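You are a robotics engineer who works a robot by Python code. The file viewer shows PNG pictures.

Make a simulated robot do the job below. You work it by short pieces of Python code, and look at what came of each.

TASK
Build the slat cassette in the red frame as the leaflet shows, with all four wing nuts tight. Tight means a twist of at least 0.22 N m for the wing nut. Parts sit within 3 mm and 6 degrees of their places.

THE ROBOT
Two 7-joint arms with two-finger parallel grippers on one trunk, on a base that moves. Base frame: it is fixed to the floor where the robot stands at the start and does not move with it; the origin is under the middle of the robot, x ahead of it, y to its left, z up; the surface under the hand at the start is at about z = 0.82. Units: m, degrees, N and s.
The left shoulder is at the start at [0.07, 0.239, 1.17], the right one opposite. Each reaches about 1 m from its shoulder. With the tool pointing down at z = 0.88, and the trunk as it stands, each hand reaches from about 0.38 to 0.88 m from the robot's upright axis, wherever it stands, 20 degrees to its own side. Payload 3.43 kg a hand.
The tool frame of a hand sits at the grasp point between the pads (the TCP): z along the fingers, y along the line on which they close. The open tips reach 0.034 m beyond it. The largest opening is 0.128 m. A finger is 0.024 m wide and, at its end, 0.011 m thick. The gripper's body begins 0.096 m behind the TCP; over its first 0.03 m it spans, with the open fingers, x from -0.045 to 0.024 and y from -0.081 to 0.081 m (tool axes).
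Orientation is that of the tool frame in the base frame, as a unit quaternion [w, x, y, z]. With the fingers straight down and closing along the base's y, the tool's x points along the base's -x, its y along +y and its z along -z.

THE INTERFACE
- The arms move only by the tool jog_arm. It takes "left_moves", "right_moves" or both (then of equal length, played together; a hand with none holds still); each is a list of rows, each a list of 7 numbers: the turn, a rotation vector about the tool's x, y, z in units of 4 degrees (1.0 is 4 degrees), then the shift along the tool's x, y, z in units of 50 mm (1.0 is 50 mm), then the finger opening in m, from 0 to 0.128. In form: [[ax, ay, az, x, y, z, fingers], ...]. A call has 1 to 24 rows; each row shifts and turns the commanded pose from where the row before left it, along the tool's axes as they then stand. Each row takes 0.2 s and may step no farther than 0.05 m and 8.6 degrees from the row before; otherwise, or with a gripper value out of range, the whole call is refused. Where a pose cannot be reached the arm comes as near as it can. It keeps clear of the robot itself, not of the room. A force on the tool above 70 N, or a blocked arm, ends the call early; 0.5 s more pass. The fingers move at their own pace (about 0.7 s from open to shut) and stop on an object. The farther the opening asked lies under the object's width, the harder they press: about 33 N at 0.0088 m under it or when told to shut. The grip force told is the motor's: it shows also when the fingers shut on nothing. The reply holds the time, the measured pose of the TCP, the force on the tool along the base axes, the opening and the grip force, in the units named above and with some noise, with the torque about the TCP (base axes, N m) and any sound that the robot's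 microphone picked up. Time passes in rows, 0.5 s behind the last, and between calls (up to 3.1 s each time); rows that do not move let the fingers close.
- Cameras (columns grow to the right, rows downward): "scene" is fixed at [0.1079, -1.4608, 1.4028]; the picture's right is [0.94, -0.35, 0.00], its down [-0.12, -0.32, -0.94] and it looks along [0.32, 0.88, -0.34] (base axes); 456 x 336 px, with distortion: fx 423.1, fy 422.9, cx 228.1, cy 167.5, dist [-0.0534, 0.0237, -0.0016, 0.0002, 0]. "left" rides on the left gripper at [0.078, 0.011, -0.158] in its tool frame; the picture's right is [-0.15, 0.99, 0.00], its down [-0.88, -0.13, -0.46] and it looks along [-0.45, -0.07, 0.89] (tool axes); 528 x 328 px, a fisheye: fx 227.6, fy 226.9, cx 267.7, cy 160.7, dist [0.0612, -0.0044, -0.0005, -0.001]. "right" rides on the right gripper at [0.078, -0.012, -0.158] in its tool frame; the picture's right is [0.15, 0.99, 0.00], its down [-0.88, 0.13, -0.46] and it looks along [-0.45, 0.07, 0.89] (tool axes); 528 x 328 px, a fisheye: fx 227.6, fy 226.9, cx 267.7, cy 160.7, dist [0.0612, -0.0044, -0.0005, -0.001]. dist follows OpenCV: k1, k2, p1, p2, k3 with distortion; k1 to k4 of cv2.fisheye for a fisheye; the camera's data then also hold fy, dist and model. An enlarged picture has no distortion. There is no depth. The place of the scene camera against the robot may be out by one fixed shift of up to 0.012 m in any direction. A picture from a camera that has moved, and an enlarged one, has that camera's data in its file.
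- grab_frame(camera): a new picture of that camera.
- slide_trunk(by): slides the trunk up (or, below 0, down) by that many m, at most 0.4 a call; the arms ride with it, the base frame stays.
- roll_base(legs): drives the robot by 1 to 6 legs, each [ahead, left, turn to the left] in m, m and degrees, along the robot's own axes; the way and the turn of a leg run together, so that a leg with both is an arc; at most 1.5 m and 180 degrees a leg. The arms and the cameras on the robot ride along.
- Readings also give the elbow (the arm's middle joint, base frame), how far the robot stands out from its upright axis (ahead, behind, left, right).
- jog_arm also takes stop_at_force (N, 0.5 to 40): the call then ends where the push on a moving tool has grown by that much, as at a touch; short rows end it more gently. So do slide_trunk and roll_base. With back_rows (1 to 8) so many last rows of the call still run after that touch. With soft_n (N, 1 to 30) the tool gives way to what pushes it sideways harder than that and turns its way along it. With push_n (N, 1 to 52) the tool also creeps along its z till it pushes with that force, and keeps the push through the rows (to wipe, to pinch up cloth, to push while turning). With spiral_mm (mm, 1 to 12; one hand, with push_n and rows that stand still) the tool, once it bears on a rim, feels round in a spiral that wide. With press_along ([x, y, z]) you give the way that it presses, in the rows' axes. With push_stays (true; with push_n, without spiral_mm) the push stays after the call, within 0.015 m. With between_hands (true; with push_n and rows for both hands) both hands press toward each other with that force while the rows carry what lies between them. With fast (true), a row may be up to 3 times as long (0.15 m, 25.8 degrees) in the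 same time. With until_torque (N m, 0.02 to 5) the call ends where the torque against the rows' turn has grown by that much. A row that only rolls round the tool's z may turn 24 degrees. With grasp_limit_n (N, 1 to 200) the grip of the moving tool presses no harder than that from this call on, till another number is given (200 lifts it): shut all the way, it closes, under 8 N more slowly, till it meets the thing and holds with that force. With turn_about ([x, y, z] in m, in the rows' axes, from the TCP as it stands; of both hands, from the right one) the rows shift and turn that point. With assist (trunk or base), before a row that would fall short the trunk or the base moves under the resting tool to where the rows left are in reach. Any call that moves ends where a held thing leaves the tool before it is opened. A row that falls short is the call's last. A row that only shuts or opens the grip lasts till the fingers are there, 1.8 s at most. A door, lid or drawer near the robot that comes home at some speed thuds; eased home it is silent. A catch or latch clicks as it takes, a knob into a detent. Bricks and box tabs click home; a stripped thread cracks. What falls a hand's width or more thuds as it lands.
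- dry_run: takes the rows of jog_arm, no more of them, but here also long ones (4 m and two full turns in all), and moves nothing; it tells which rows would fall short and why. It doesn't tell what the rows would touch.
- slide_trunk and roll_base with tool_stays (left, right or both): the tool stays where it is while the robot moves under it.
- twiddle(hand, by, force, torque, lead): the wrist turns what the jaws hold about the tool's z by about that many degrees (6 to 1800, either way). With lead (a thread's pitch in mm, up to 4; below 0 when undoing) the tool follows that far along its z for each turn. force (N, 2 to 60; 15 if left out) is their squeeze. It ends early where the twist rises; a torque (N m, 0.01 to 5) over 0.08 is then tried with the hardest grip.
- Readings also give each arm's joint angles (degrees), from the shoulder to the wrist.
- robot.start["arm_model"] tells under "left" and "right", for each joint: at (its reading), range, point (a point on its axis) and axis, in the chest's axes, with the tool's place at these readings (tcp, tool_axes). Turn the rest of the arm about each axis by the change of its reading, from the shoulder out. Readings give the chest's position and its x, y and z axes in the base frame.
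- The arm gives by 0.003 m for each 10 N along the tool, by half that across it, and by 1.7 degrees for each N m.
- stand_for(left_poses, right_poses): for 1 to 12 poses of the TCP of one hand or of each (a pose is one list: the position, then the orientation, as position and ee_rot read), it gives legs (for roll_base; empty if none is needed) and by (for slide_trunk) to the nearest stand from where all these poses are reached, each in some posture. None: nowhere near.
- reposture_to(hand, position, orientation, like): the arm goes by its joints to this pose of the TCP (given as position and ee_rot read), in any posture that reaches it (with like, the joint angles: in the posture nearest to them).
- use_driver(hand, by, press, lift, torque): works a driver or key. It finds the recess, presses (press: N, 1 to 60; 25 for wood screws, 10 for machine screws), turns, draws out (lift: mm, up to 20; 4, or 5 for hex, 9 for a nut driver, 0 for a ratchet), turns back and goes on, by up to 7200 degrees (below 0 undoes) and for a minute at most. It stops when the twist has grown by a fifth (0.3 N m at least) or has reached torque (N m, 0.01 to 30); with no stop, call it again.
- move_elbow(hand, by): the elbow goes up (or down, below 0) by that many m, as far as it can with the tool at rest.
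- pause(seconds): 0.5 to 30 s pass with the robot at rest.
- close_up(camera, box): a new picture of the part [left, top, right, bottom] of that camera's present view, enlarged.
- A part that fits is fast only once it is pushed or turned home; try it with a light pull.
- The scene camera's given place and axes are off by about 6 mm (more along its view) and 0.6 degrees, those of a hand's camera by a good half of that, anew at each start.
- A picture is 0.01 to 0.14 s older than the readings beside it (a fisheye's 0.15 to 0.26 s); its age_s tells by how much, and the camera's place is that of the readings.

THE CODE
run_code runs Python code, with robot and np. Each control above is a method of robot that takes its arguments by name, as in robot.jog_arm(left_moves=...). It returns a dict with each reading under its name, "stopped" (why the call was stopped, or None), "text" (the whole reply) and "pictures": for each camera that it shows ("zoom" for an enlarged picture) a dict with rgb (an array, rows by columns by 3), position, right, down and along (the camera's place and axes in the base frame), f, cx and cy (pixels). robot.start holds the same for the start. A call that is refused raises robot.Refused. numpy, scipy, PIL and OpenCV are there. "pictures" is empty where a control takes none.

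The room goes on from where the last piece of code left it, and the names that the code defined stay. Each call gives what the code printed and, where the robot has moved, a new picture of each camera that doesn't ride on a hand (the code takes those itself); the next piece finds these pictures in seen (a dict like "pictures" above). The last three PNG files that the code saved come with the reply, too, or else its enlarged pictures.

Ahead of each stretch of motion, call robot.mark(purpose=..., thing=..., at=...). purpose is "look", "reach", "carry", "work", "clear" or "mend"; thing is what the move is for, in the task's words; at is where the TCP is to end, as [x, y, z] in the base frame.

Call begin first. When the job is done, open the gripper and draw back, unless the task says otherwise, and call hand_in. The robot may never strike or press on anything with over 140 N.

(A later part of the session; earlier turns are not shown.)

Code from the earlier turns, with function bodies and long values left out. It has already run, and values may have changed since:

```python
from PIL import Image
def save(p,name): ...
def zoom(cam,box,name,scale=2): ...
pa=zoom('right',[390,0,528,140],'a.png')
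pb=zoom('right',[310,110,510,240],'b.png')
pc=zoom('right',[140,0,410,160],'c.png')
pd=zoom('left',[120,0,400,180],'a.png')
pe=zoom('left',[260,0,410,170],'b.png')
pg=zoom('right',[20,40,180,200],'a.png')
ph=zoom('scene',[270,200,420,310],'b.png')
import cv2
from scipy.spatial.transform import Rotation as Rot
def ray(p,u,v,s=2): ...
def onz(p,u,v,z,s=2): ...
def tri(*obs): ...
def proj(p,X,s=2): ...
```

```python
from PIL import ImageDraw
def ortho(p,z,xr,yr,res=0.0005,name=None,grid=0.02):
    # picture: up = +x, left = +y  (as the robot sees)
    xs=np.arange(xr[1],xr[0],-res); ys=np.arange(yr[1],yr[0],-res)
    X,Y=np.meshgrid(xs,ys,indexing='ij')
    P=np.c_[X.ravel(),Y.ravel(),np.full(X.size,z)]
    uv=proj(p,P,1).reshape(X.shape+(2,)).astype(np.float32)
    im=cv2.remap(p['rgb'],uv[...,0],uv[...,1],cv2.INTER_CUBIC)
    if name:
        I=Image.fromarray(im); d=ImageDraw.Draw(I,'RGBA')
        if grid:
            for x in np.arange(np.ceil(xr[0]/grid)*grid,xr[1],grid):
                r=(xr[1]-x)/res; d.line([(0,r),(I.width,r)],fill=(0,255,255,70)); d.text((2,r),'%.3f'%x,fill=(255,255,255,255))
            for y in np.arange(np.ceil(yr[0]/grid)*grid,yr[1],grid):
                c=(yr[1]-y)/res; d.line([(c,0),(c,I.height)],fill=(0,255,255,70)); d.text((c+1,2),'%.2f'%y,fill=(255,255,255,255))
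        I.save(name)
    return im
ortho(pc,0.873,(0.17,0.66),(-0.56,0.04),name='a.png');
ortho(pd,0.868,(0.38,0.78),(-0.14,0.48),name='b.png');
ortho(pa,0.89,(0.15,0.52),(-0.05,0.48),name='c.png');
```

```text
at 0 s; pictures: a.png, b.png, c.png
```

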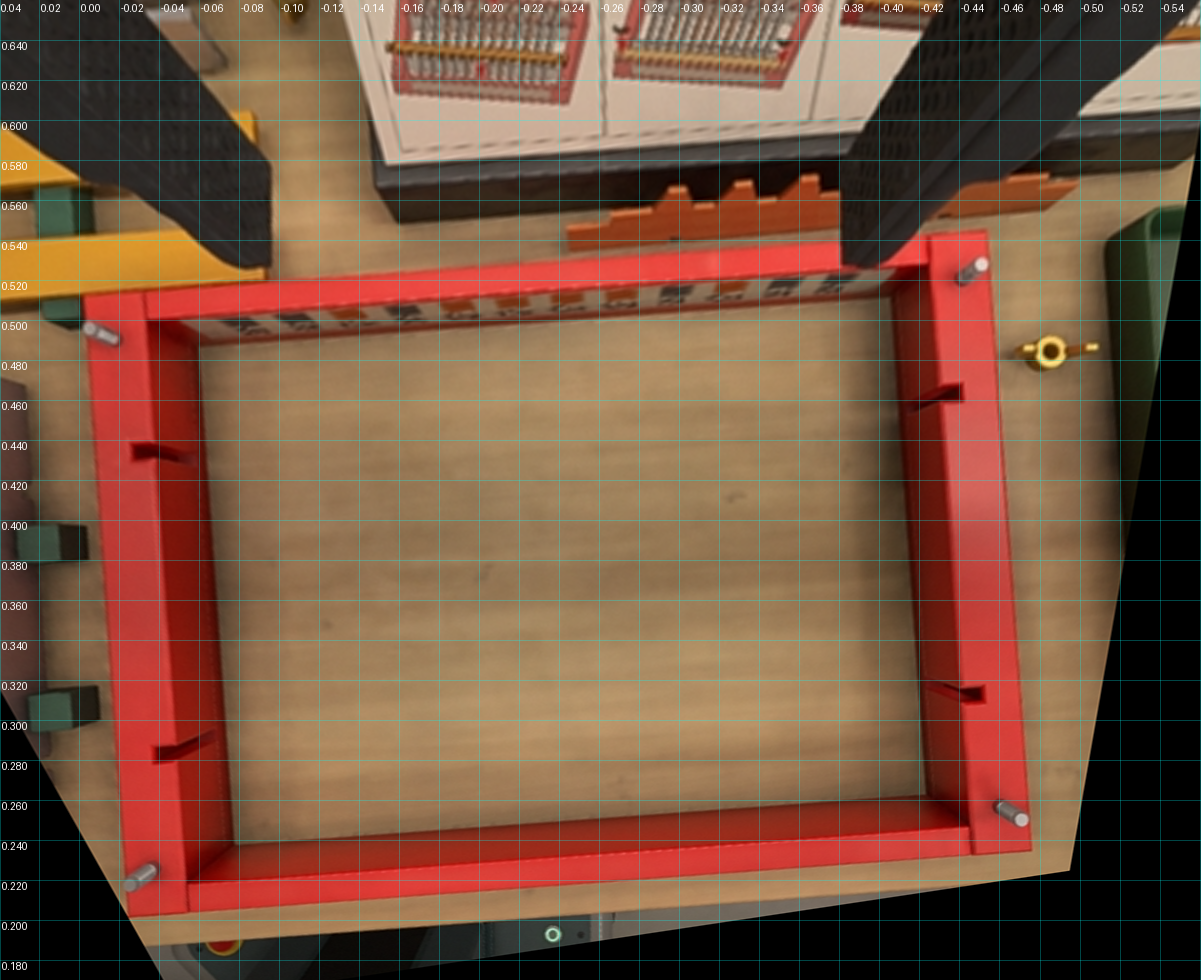

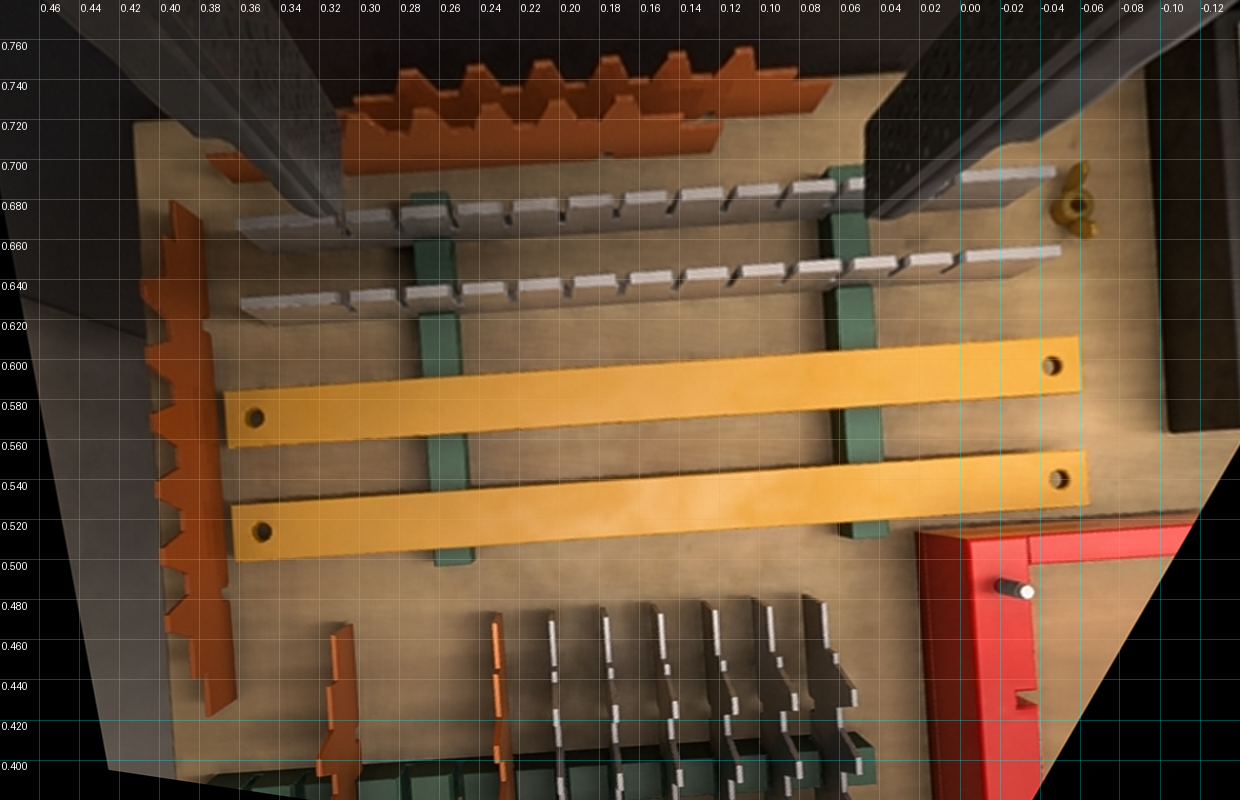

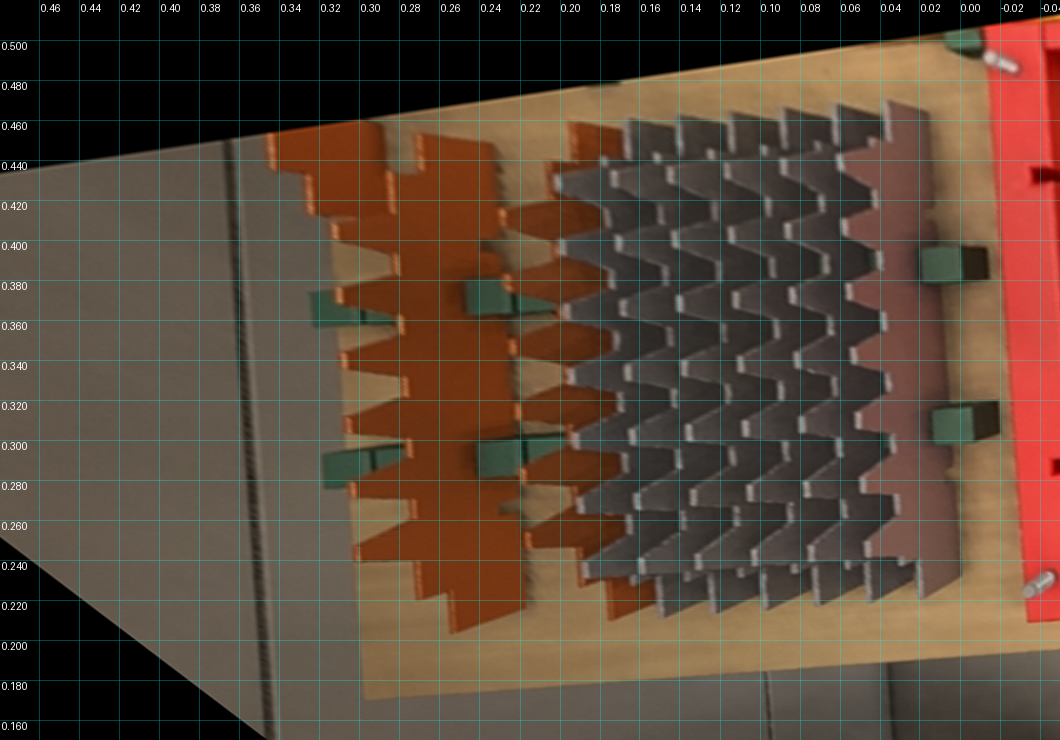

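```python
for p,pts in ((pe,[(737,596),(1056,660)]),(pb,[(722,583),(1056,775)]),(pd,[(950,557),(1056,578)])):
    print(p['position'],'nadir',proj(p,np.array(p['position'])-[0,0,1]))
    for u,v in pts:
        o,d=ray(p,u,v); print('  az',np.degrees(np.arctan2(d[1],d[0])),'z0',onz(p,u,v,0.0),'z.82',onz(p,u,v,0.82))
S0=robot.start['pictures']['scene']
print({k:v for k,v in S0.items() if k!='rgb'})
for uv in [(477,128),(622,222),(856,372),(912,405)]: print(onz(ph,*uv,0.82),onz(ph,*uv,0.79))
pj=zoom('scene',[175,100,255,160],'a.png')
pk=zoom('left',[210,120,400,200],'b.png')
pl=zoom('right',[380,180,480,250],'c.png')
```

```text
[0.5407 0.1995 1.257 ] nadir [[105.1763 467.6493]]
  az 71.26224786436444 z0 [0.7699 0.8752 0.    ] z.82 [0.6204 0.4344 0.82  ]
  az 71.30398698080255 z0 [0.8938 1.2431 0.    ] z.82 [0.6635 0.5623 0.82  ]
[ 0.384  -0.2578  1.2944] nadir [[-132.0407   91.5254]]
  az 71.37182568459824 z0 [1.0793 1.8048 0.    ] z.82 [0.6388 0.4981 0.82  ]
  az 71.37886070045111 z0 [1.5253 3.1294 0.    ] z.82 [0.8023 0.9836 0.82  ]
[0.5407 0.1995 1.257 ] nadir [[566.5097 479.1315]]
  az 71.266760991468 z0 [0.7703 0.8764 0.    ] z.82 [0.6205 0.4348 0.82  ]
  az 71.31964159700668 z0 [0.837  1.0758 0.    ] z.82 [0.6437 0.5041 0.82  ]
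{'position': array([ 0.1079, -1.4608,  1.4028]), 'right': array([ 0.9383, -0.3459,  0.    ]), 'down': array([-0.1192, -0.3235, -0.9387]), 'along': array([ 0.3247,  0.8808, -0.3447]), 'f': 423.1, 'cx': 228.1, 'cy': 167.5, 'fy': 422.9, 'dist': array([-0.0534,  0.0237, -0.0016,  0.0002,  0.    ]), 'model': 'radial', 'age_s': 0.07}
[ 0.8352 -0.5329  0.82  ] [ 0.8726 -0.4851  0.79  ]
[ 0.842  -0.6355  0.82  ] [ 0.8798 -0.593   0.79  ]
[ 0.8522 -0.7728  0.82  ] [ 0.8905 -0.7374  0.79  ]
[ 0.8559 -0.8     0.82  ] [ 0.8944 -0.766   0.79  ]
5.56 times; it has an f, cx and cy of its own (334, 456, 3)
2.55 times; it has an f, cx and cy of its own (528, 528, 3)
2.93 times; it has an f, cx and cy of its own (528, 528, 3)
at 0 s; pictures: a.png, b.png, c.png
```

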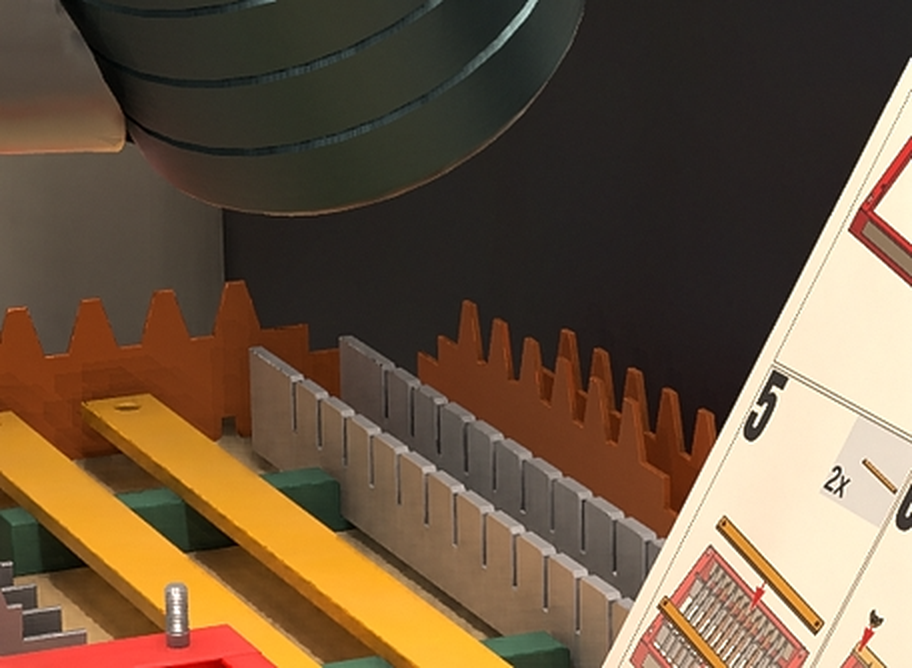

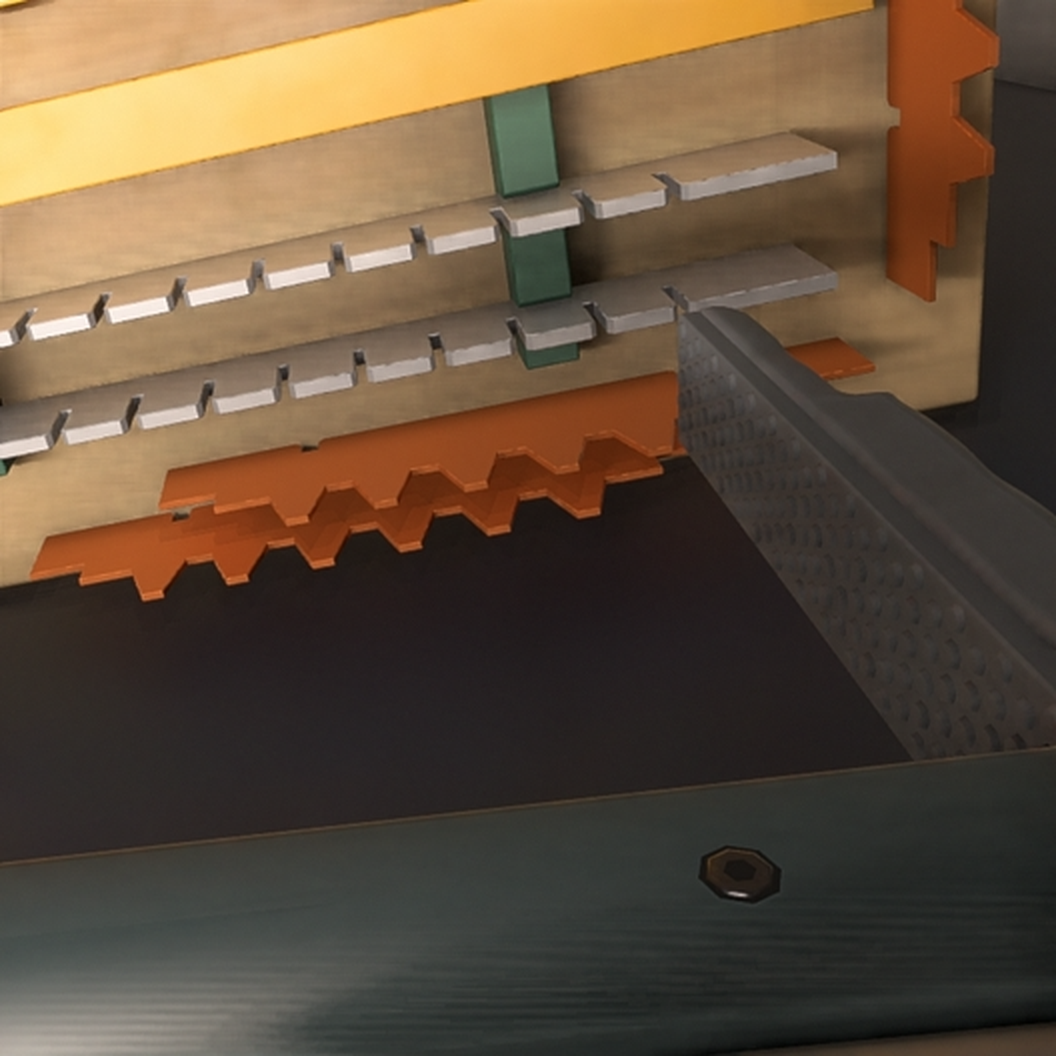

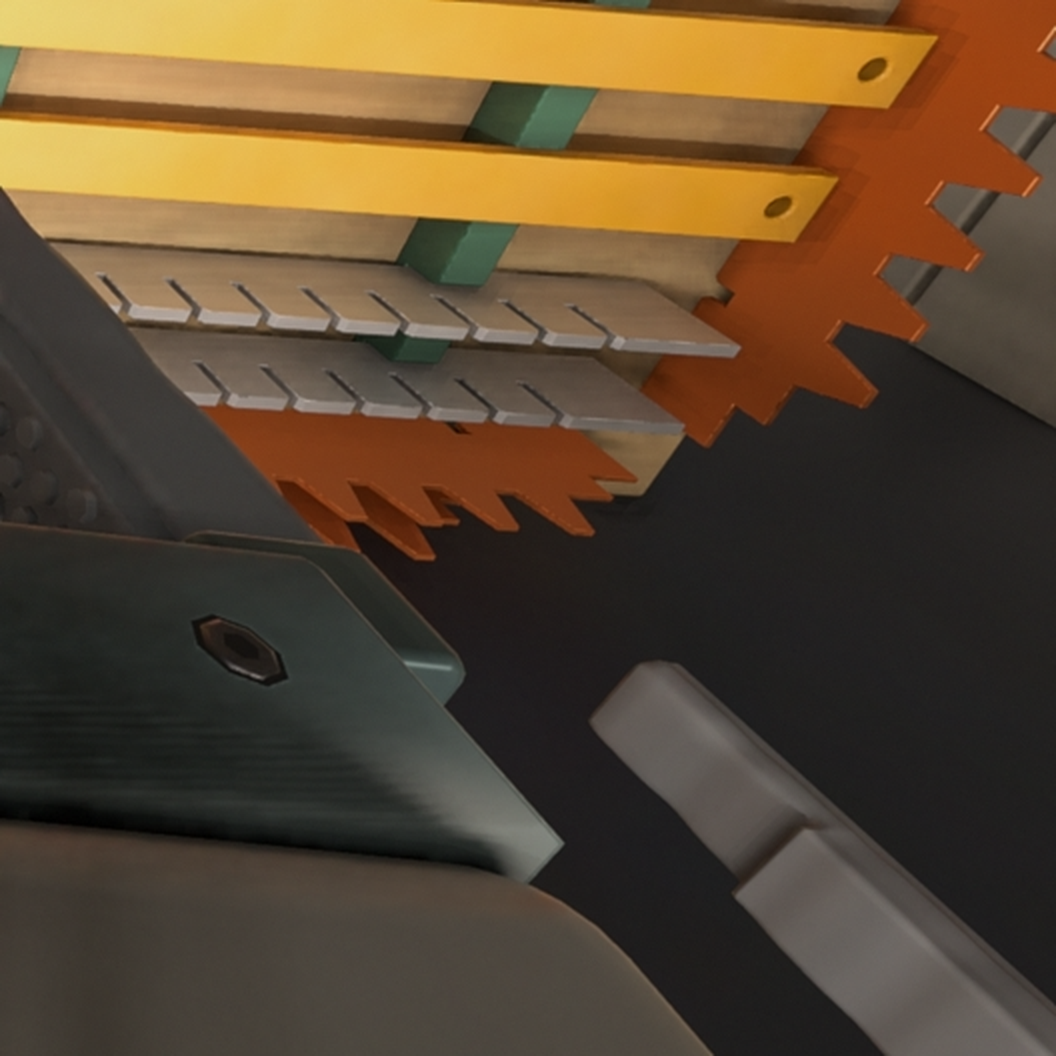

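```python
def az2(p,u,v):
    o,d=ray(p,u,v); return o[:2],d[:2]/np.linalg.norm(d[:2])
def isect(a,b):
    t=np.linalg.solve(np.c_[a[1],-b[1]],b[0]-a[0]); return a[0]+t[0]*a[1]
a=az2(pj,223,250); print(np.degrees(np.arctan2(a[1][1],a[1][0])))
print(isect(a,az2(pe,900,629)),isect(a,az2(pb,900,685)))
TH=np.radians(4.15); U=np.array([np.cos(TH),np.sin(TH),0]); V=np.array([-np.sin(TH),np.cos(TH),0])
X=isect(a,az2(pe,900,629)); print('u wall',X@U[:2])
print('table back u',onz(pk,975,400,0.82)@U,onz(pk,0,586,0.82)@U, onz(ph,477,128,0.82)@U,onz(ph,622,222,0.82)@U)
print('slatA base',onz(pk,169,468,0.82),onz(pk,836,338,0.82)); print('slatB base',onz(pk,46,536,0.82),onz(pk,172,514,0.82))
print('slatA u',onz(pk,169,468,0.82)@U,onz(pk,836,338,0.82)@U,'B',onz(pk,46,536,0.82)@U,onz(pk,172,514,0.82)@U)
r=robot.grab_frame(camera='scene'); im=Image.fromarray(r['pictures']['scene']['rgb']).resize((1368,1008),Image.LANCZOS); im.save('a.png')
pm=zoom('scene',[120,0,330,150],'b.png')
pn=zoom('left',[330,60,528,260],'c.png')
```

```text
74.49145485043748
[0.6943 0.6526] [0.7119 0.716 ]
u wall 0.7397441088412454
table back u 0.7715680330919881 0.7676608810097413 0.7944454330969183 0.7938406583729761
slatA base [0.7234 0.1164 0.82  ] [0.7075 0.3837 0.82  ]
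slatB base [0.7465 0.0588 0.82  ] [0.7442 0.1135 0.82  ]
slatA u 0.7299476655293483 0.7333741332386754 B 0.7488404995394823 0.7504822516661703
2.15 times; it has an f, cx and cy of its own (334, 456, 3)
0.54 times; it has an f, cx and cy of its own (528, 528, 3)
at 0 s; pictures: a.png, b.png, c.png
```

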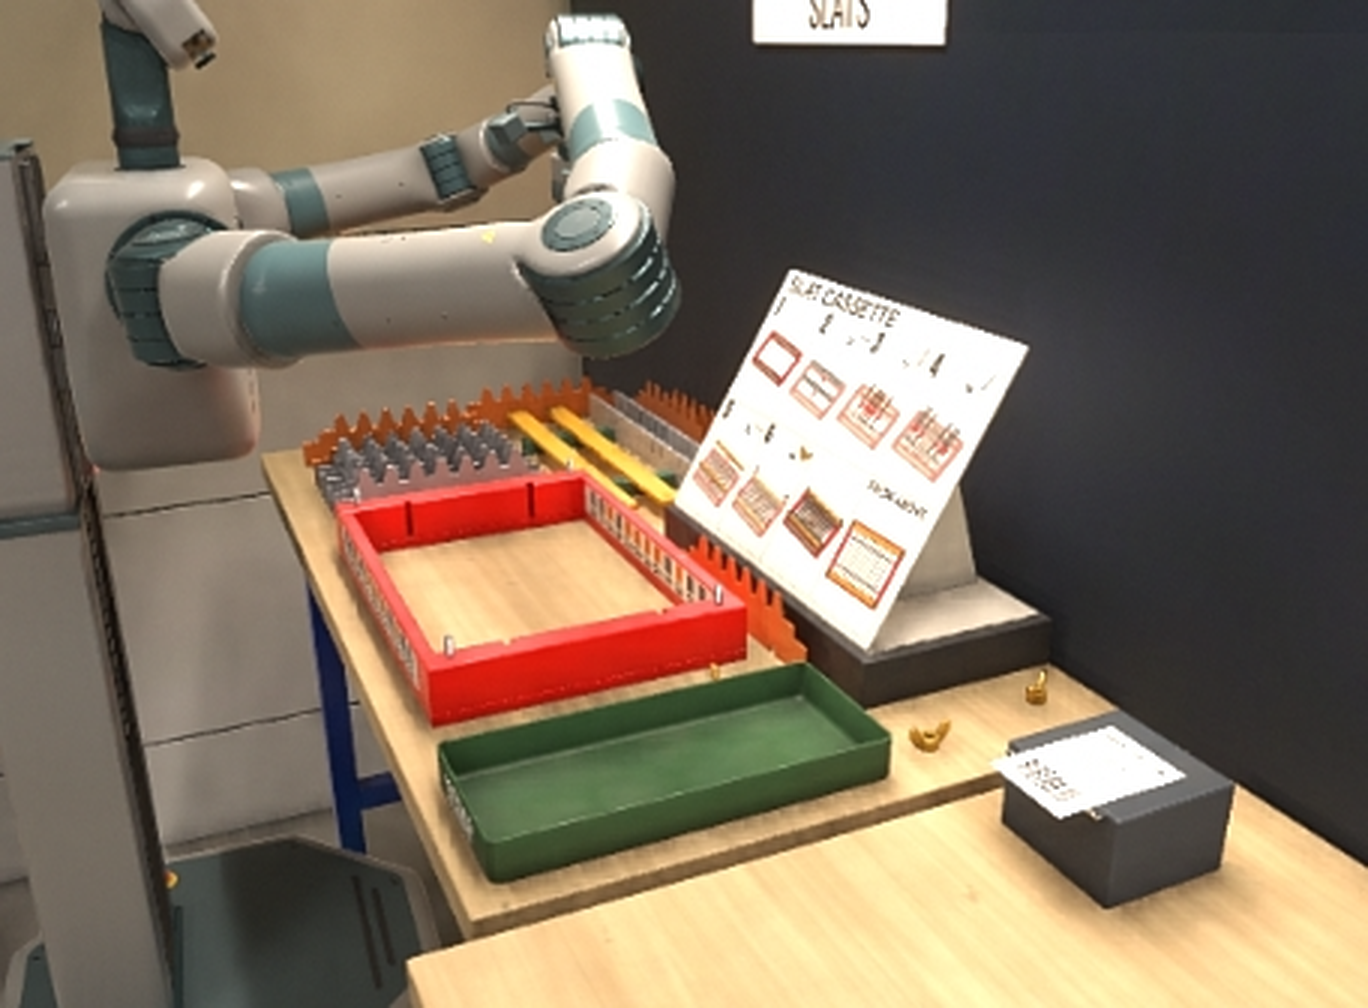

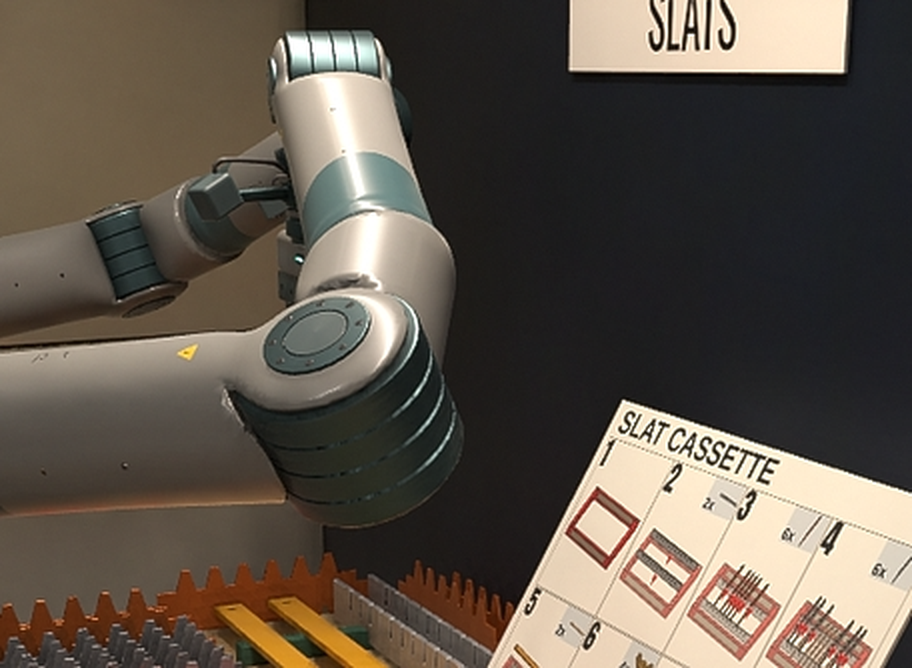

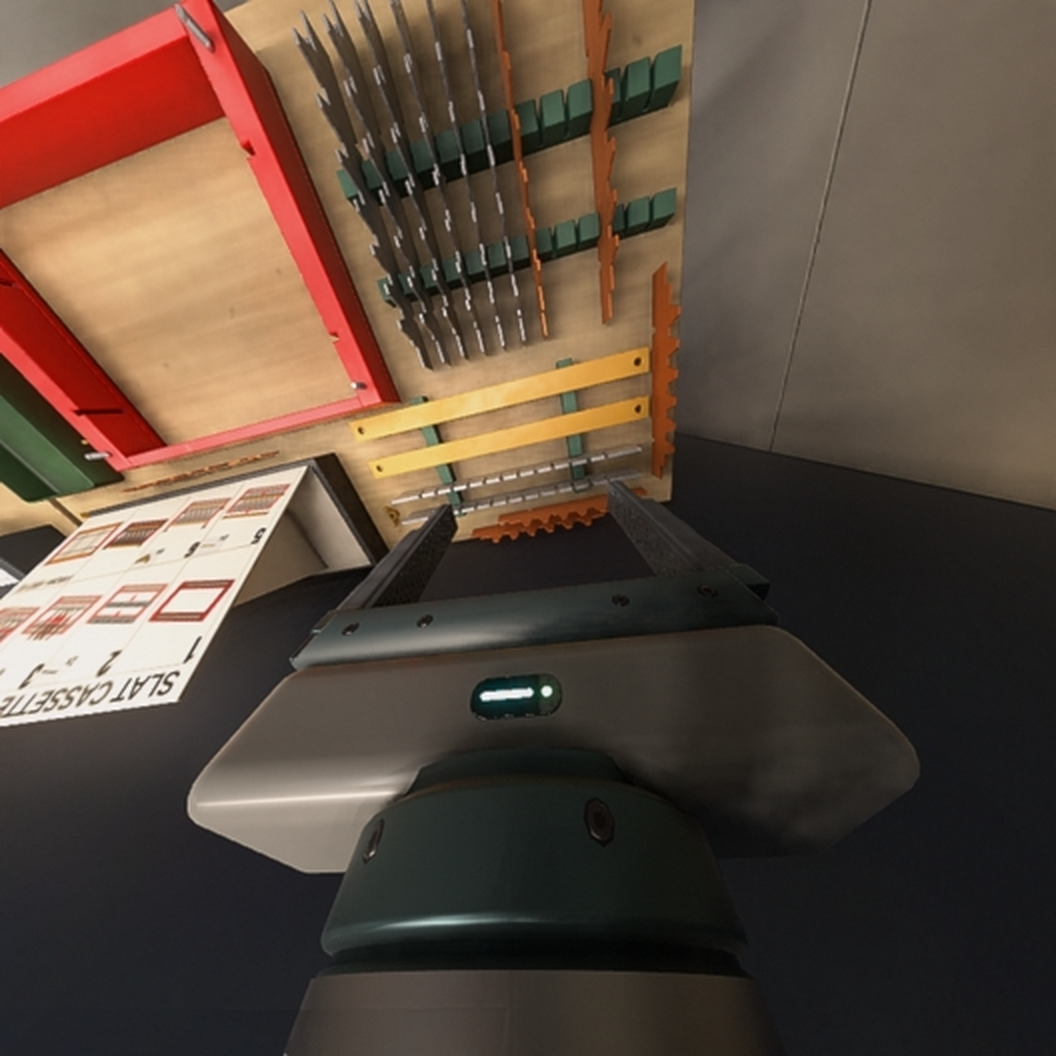

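```python
AM=robot.start['arm_model']
def rotm(a,t):
    a=np.array(a,float);a/=np.linalg.norm(a);K=np.array([[0,-a[2],a[1]],[a[2],0,-a[0]],[-a[1],a[0],0]])
    return np.eye(3)+np.sin(t)*K+(1-np.cos(t))*K@K
def fk(h,q):
    m=AM[h];R=np.eye(3);t=np.zeros(3);pts=[];axs=[]
    for i in range(7):
        p=np.array(m['point'][i]);a=np.array(m['axis'][i])
        pts.append(R@p+t);axs.append(R@a)
        Ri=rotm(a,np.radians(q[i]-m['at'][i])); t=R@(p-Ri@p)+t; R=R@Ri
    return R@np.array(m['tcp'])+t, R@np.array(m['tool_axes']).T, np.array(pts),np.array(axs)
def ik(h,P,Rt,q0,it=60,margin=3):
    rg=np.array(AM[h]['range']);lo=rg[:,0]+margin;hi=rg[:,1]-margin
    q=np.clip(np.array(q0,float),lo,hi)
    for k in range(it):
        p,R,pts,axs=fk(h,q)
        e=np.r_[P-p,0.3*Rot.from_matrix(Rt@R.T).as_rotvec()]
        if np.linalg.norm(e)<2e-4: return q,True
        J=np.r_[np.cross(axs,p-pts).T,0.3*axs.T]
        w=np.ones(7)
        for _ in range(3):
            Jw=J*w; dq=np.degrees(w*(Jw.T@np.linalg.solve(Jw@Jw.T+1e-4*np.eye(6),e)))
            bad=((q<=lo+1e-6)&(dq<0))|((q>=hi-1e-6)&(dq>0))
            if not bad.any():break
            w[bad]=0
        s=np.abs(dq).max()
        if s>15:dq*=15/s
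        q=np.clip(q+dq,lo,hi)
    return q,False
RD=np.diag([-1.,1,-1])
def Rz(d): return rotm([0,0,1],np.radians(d))
def Rdown(yaw): return Rz(4.15+yaw)@RD
def tochest(st,P,R):
    x,y,hd,dz=st; Q=Rz(hd).T
    return Q@(np.array(P)-[x,y,1.169+dz])-[0.0057,0,0],Q@R
tasks={'c1p':((0.64,0.155,0.88),90),'c2p':((0.68,0.157,0.88),90),'c1d':((0.448,-0.232,0.89),90),'c2d':((0.298,-0.243,0.89),90),'c2u':((0.298,-0.243,0.98),90),
's0':((0.355,0.06,0.89),0),'s0u':((0.355,0.06,0.99),0),'s9':((0.335,0.31,0.89),0),'s9u':((0.335,0.31,0.99),0),'sL':((0.55,0.40,0.89),0),'sA':((0.72,0.25,0.89),90),
'd0':((0.362,-0.085,0.9),0),'d0u':((0.362,-0.085,0.99),0),'d11':((0.384,-0.39,0.9),0),'d11u':((0.384,-0.39,0.99),0),'b2d':((0.24,-0.248,0.9),90),'b2u':((0.24,-0.248,0.96),90)}
import time
for h,st in [('left',(0,0,0,0)),('left',(0,0,0,0.15)),('left',(-0.08,-0.15,0,0.1)),('left',(-0.08,-0.2,0,0.15)),('left',(-0.1,-0.25,0,0.1)),('right',(-0.08,0.1,0,0.1)),('right',(0,0,0,0.15))]:
    print(h,st); out=[]
    for n,(P,yaw) in tasks.items():
        res=[]
        for yy in ([yaw,-yaw] if yaw else [0]):
            q,ok=ik(h,*tochest(st,P,Rdown(yy)),AM[h]['at']); res.append('ok' if ok else '--')
        out.append(n+':'+'/'.join(res))
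    print('  ',' '.join(out))
def vplane(p,A,B,name,res=0.00025,pad=0.02,zr=(0.81,0.91)):
    A=np.array(A);B=np.array(B);L=np.linalg.norm((B-A)[:2]);d=np.r_[(B-A)[:2]/L,0]
    ss=np.arange(-pad,L+pad,res);zs=np.arange(zr[1],zr[0],-res)
    Z,S=np.meshgrid(zs,ss,indexing='ij');P=np.c_[A[0]+S.ravel()*d[0],A[1]+S.ravel()*d[1],Z.ravel()]
    uv=proj(p,P,1).reshape(Z.shape+(2,)).astype(np.float32)
    I=Image.fromarray(cv2.remap(p['rgb'],uv[...,0],uv[...,1],cv2.INTER_CUBIC));dr=ImageDraw.Draw(I,'RGBA')
    for z in np.arange(zr[0],zr[1],0.01): r=(zr[1]-z)/res;dr.line([(0,r),(I.width,r)],fill=(0,255,255,70));dr.text((2,r),'%.2f'%z)
    for s in np.arange(0,L+pad,0.02): c=(s+pad)/res;dr.line([(c,0),(c,I.height)],fill=(0,255,255,70));dr.text((c,2),'%.2f'%s)
    I.save(name);print('L',L)
A=onz(pa,763,668,0.82);B=onz(pa,535,1031,0.82);print(A,B);vplane(pa,A,B,'a.png')
A=onz(pa,415,635,0.82);B=onz(pa,274,1012,0.82);print(A,B);vplane(pa,A,B,'b.png')
A=onz(pd,891,146,0.82);B=onz(pd,890,668,0.82);print(A,B);vplane(pd,A,B,'c.png')
```

```text
left (0, 0, 0, 0)
   c1p:ok/-- c2p:ok/-- c1d:ok/ok c2d:--/-- c2u:--/-- s0:ok s0u:ok s9:-- s9u:-- sL:ok sA:ok/-- d0:ok d0u:ok d11:-- d11u:-- b2d:--/-- b2u:--/--
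left (0, 0, 0, 0.15)
   c1p:ok/-- c2p:ok/-- c1d:ok/ok c2d:ok/ok c2u:ok/ok s0:ok s0u:ok s9:ok s9u:-- sL:ok sA:ok/-- d0:ok d0u:ok d11:-- d11u:-- b2d:--/-- b2u:--/--
left (-0.08, -0.15, 0, 0.1)
   c1p:ok/-- c2p:ok/-- c1d:ok/-- c2d:ok/ok c2u:ok/ok s0:ok s0u:ok s9:ok s9u:ok sL:ok sA:ok/-- d0:ok d0u:ok d11:ok d11u:ok b2d:ok/ok b2u:ok/ok
left (-0.08, -0.2, 0, 0.15)
   c1p:ok/-- c2p:ok/-- c1d:ok/-- c2d:ok/ok c2u:ok/ok s0:ok s0u:ok s9:ok s9u:ok sL:-- sA:--/-- d0:ok d0u:ok d11:ok d11u:ok b2d:ok/ok b2u:ok/ok
left (-0.1, -0.25, 0, 0.1)
   c1p:ok/-- c2p:ok/-- c1d:ok/-- c2d:ok/ok c2u:ok/ok s0:ok s0u:ok s9:ok s9u:ok sL:-- sA:--/-- d0:ok d0u:ok d11:ok d11u:ok b2d:ok/ok b2u:ok/ok
right (-0.08, 0.1, 0, 0.1)
   c1p:--/ok c2p:--/ok c1d:--/ok c2d:--/ok c2u:--/ok s0:ok s0u:ok s9:ok s9u:ok sL:-- sA:--/-- d0:ok d0u:ok d11:ok d11u:ok b2d:--/-- b2u:--/--
right (0, 0, 0, 0.15)
   c1p:--/ok c2p:--/ok c1d:--/ok c2d:--/-- c2u:--/-- s0:ok s0u:ok s9:-- s9u:-- sL:-- sA:--/-- d0:ok d0u:ok d11:ok d11u:ok b2d:--/-- b2u:--/--
[0.1868 0.3041 0.82  ] [0.4596 0.3216 0.82  ]
L 0.27343602570197517
[0.2068 0.0467 0.82  ] [0.4789 0.0661 0.82  ]
L 0.27280334102099957
[0.4175 0.3822 0.82  ] [0.6881 0.4027 0.82  ]
L 0.27135777452648785
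at 0 s; pictures: a.png, b.png, c.png
```

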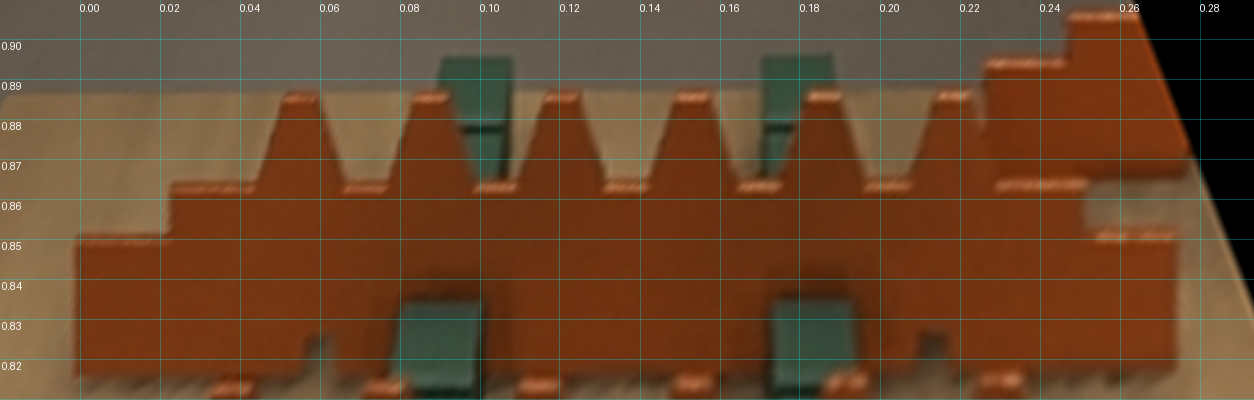

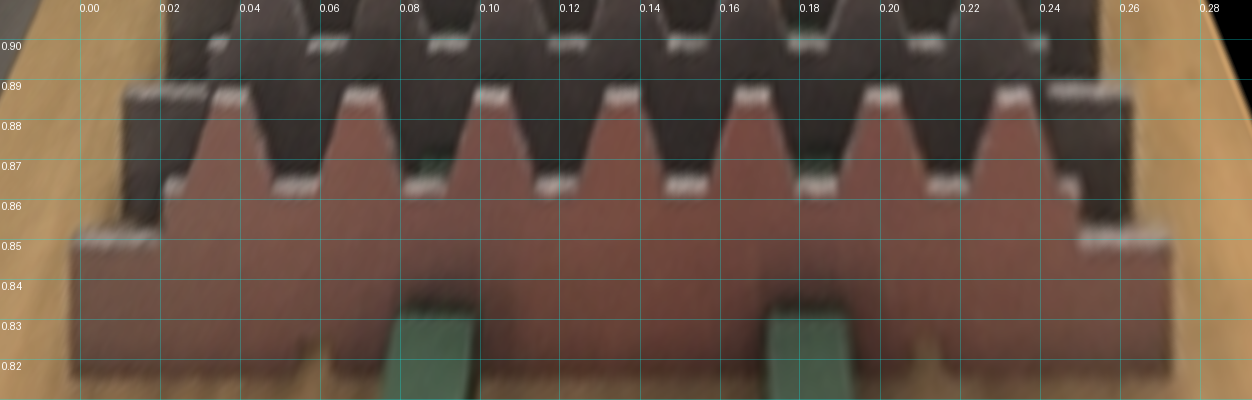

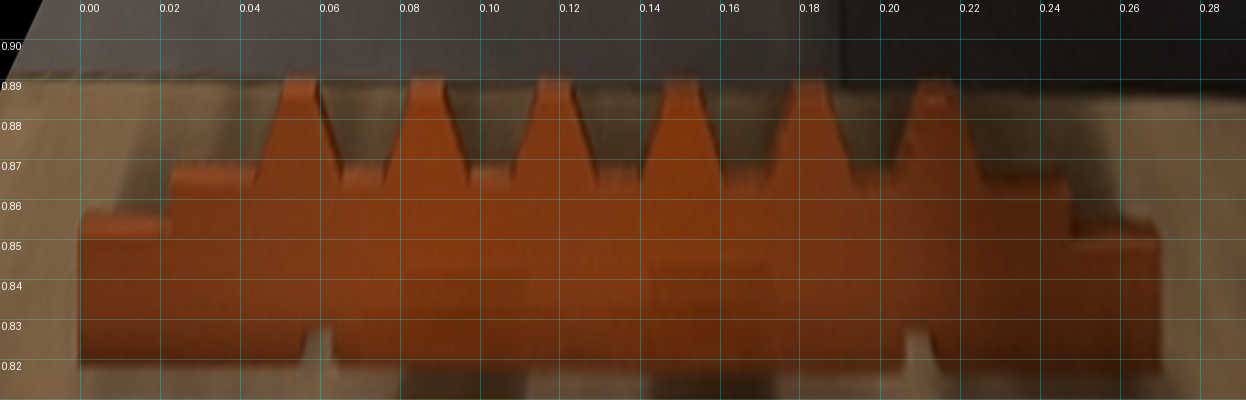

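```python
T2={'c2p':((0.68,0.157,0.88),90),'c2u':((0.68,0.157,0.98),90),'c2d':((0.298,-0.243,0.89),90),'c2du':((0.298,-0.243,0.98),90),
's9':((0.325,0.315,0.89),0),'s9u':((0.325,0.315,0.98),0),'sL':((0.553,0.393,0.88),0),'sLu':((0.553,0.393,0.98),0),'sA':((0.715,0.25,0.88),90),
'd11':((0.384,-0.39,0.9),0),'d11u':((0.384,-0.39,0.98),0),'b2d':((0.24,-0.248,0.9),90),'b2u':((0.24,-0.248,0.95),90),'sF':((0.56,-0.38,0.89),90),'sFu':((0.56,-0.38,0.98),90)}
def score(st,margin):
    bad=[]
    for n,(P,yaw) in T2.items():
        q,ok=ik('left',*tochest(st,P,Rdown(yaw)),AM['left']['at'],it=40,margin=margin)
        if not ok: bad.append(n)
    return bad
t=time.time()
for st in [(-0.08,-0.15,0,0.1),(-0.05,-0.15,0,0.1),(-0.05,-0.15,0,0.15),(-0.05,-0.12,0,0.12),(-0.05,-0.12,-10,0.12),(-0.05,-0.08,-10,0.12),(-0.05,-0.05,-20,0.12),(-0.05,-0.1,-20,0.12),(-0.08,-0.1,-15,0.1),(-0.06,0,-25,0.1),(-0.06,-0.05,-15,0.1)]:
    print(st,score(st,5),score(st,10),score(st,14))
print(time.time()-t)
def quat(R): q=Rot.from_matrix(R).as_quat(); return [q[3],q[0],q[1],q[2]]
poses=[list(P)+quat(Rdown(y)) for n,(P,y) in T2.items() if n in('c2p','c2u','c2du','s9u','sL','sLu','sA','d11','d11u','b2u','sF')]
r=robot.stand_for(left_poses=poses); print(r['text'])
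r=robot.grab_frame(camera='left'); print(r.keys(), r['text'])
```

```text
(-0.08, -0.15, 0, 0.1) ['sF', 'sFu'] ['d11', 'd11u', 'sF', 'sFu'] ['sL', 'sLu', 'd11', 'd11u', 'sF', 'sFu']
(-0.05, -0.15, 0, 0.1) ['sF', 'sFu'] ['d11', 'd11u', 'sF', 'sFu'] ['s9u', 'sL', 'd11', 'd11u', 'sF', 'sFu']
(-0.05, -0.15, 0, 0.15) ['sF', 'sFu'] ['d11', 'd11u', 'sF', 'sFu'] ['sL', 'd11', 'd11u', 'sF', 'sFu']
(-0.05, -0.12, 0, 0.12) ['d11', 'd11u', 'sF', 'sFu'] ['d11', 'd11u', 'sF', 'sFu'] ['s9u', 'd11', 'd11u', 'sF', 'sFu']
(-0.05, -0.12, -10, 0.12) [] ['s9u'] ['s9', 's9u', 'sF']
(-0.05, -0.08, -10, 0.12) ['s9u'] ['s9', 's9u', 'd11', 'd11u', 'sF', 'sFu'] ['s9', 's9u', 'd11', 'd11u', 'sF', 'sFu']
(-0.05, -0.05, -20, 0.12) ['s9', 's9u'] ['s9', 's9u'] ['s9', 's9u']
(-0.05, -0.1, -20, 0.12) ['s9u'] ['s9', 's9u'] ['s9', 's9u', 'b2u']
(-0.08, -0.1, -15, 0.1) [] ['s9u'] ['s9', 's9u']
(-0.06, 0, -25, 0.1) ['s9', 's9u'] ['s9', 's9u'] ['s9', 's9u']
(-0.06, -0.05, -15, 0.1) ['s9', 's9u'] ['s9', 's9u', 'sF', 'sFu'] ['s9', 's9u', 'd11', 'd11u', 'sF', 'sFu']
5.310938119888306
legs: [[0.075, -0.15, 0.0], [0.0, 0.0, -15.0]]
by: 0.2
dict_keys(['stopped', 'text', 'taken', 'pictures']) taken
at 0 s; pictures: scene
```

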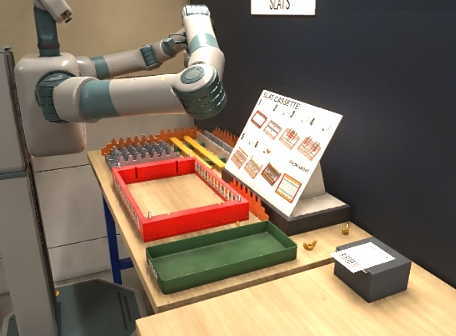

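```python
pz=zoom('scene',[220,80,350,225],'a.png')
print('leaf TL',tri((pz,357,46),(pn,183,702)))
print('leaf BL',tri((pz,181,396),(pn,309,461),(pc,602,839)))
print('leaf BR',tri((pz,473,630),(pg,607,903)))
for st in [(-0.08,-0.13,-12,0.12),(-0.08,-0.13,-12,0.15),(-0.07,-0.14,-10,0.14),(-0.09,-0.12,-12,0.14),(-0.06,-0.14,-10,0.16)]:
    print(st,score(st,5),score(st,10),score(st,14))
# sharp pictures of the frame's four corners from the right hand at rest
Z0={}
Z0['NR']=zoom('right',[150,0,200,50],'b.png')
Z0['FL']=zoom('right',[345,90,395,140],'c.png')
```

```text
2.29 times; it has an f, cx and cy of its own (334, 456, 3)
leaf TL (array([ 0.7267, -0.1265,  1.1442]), [0.0081, 0.0081])
leaf BL (array([ 0.575 , -0.1462,  0.886 ]), [0.0114, 0.0107, 0.0081])
leaf BR (array([ 0.6057, -0.5657,  0.8871]), [0.0056, 0.0056])
(-0.08, -0.13, -12, 0.12) [] [] ['s9u']
(-0.08, -0.13, -12, 0.15) [] [] ['s9u']
(-0.07, -0.14, -10, 0.14) [] [] ['s9u', 'sL']
(-0.09, -0.12, -12, 0.14) [] [] ['s9u', 'sF']
(-0.06, -0.14, -10, 0.16) [] [] ['s9u']
6.28 times; it has an f, cx and cy of its own (528, 528, 3)
8.31 times; it has an f, cx and cy of its own (528, 528, 3)
at 0 s; pictures: a.png, b.png, c.png
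```

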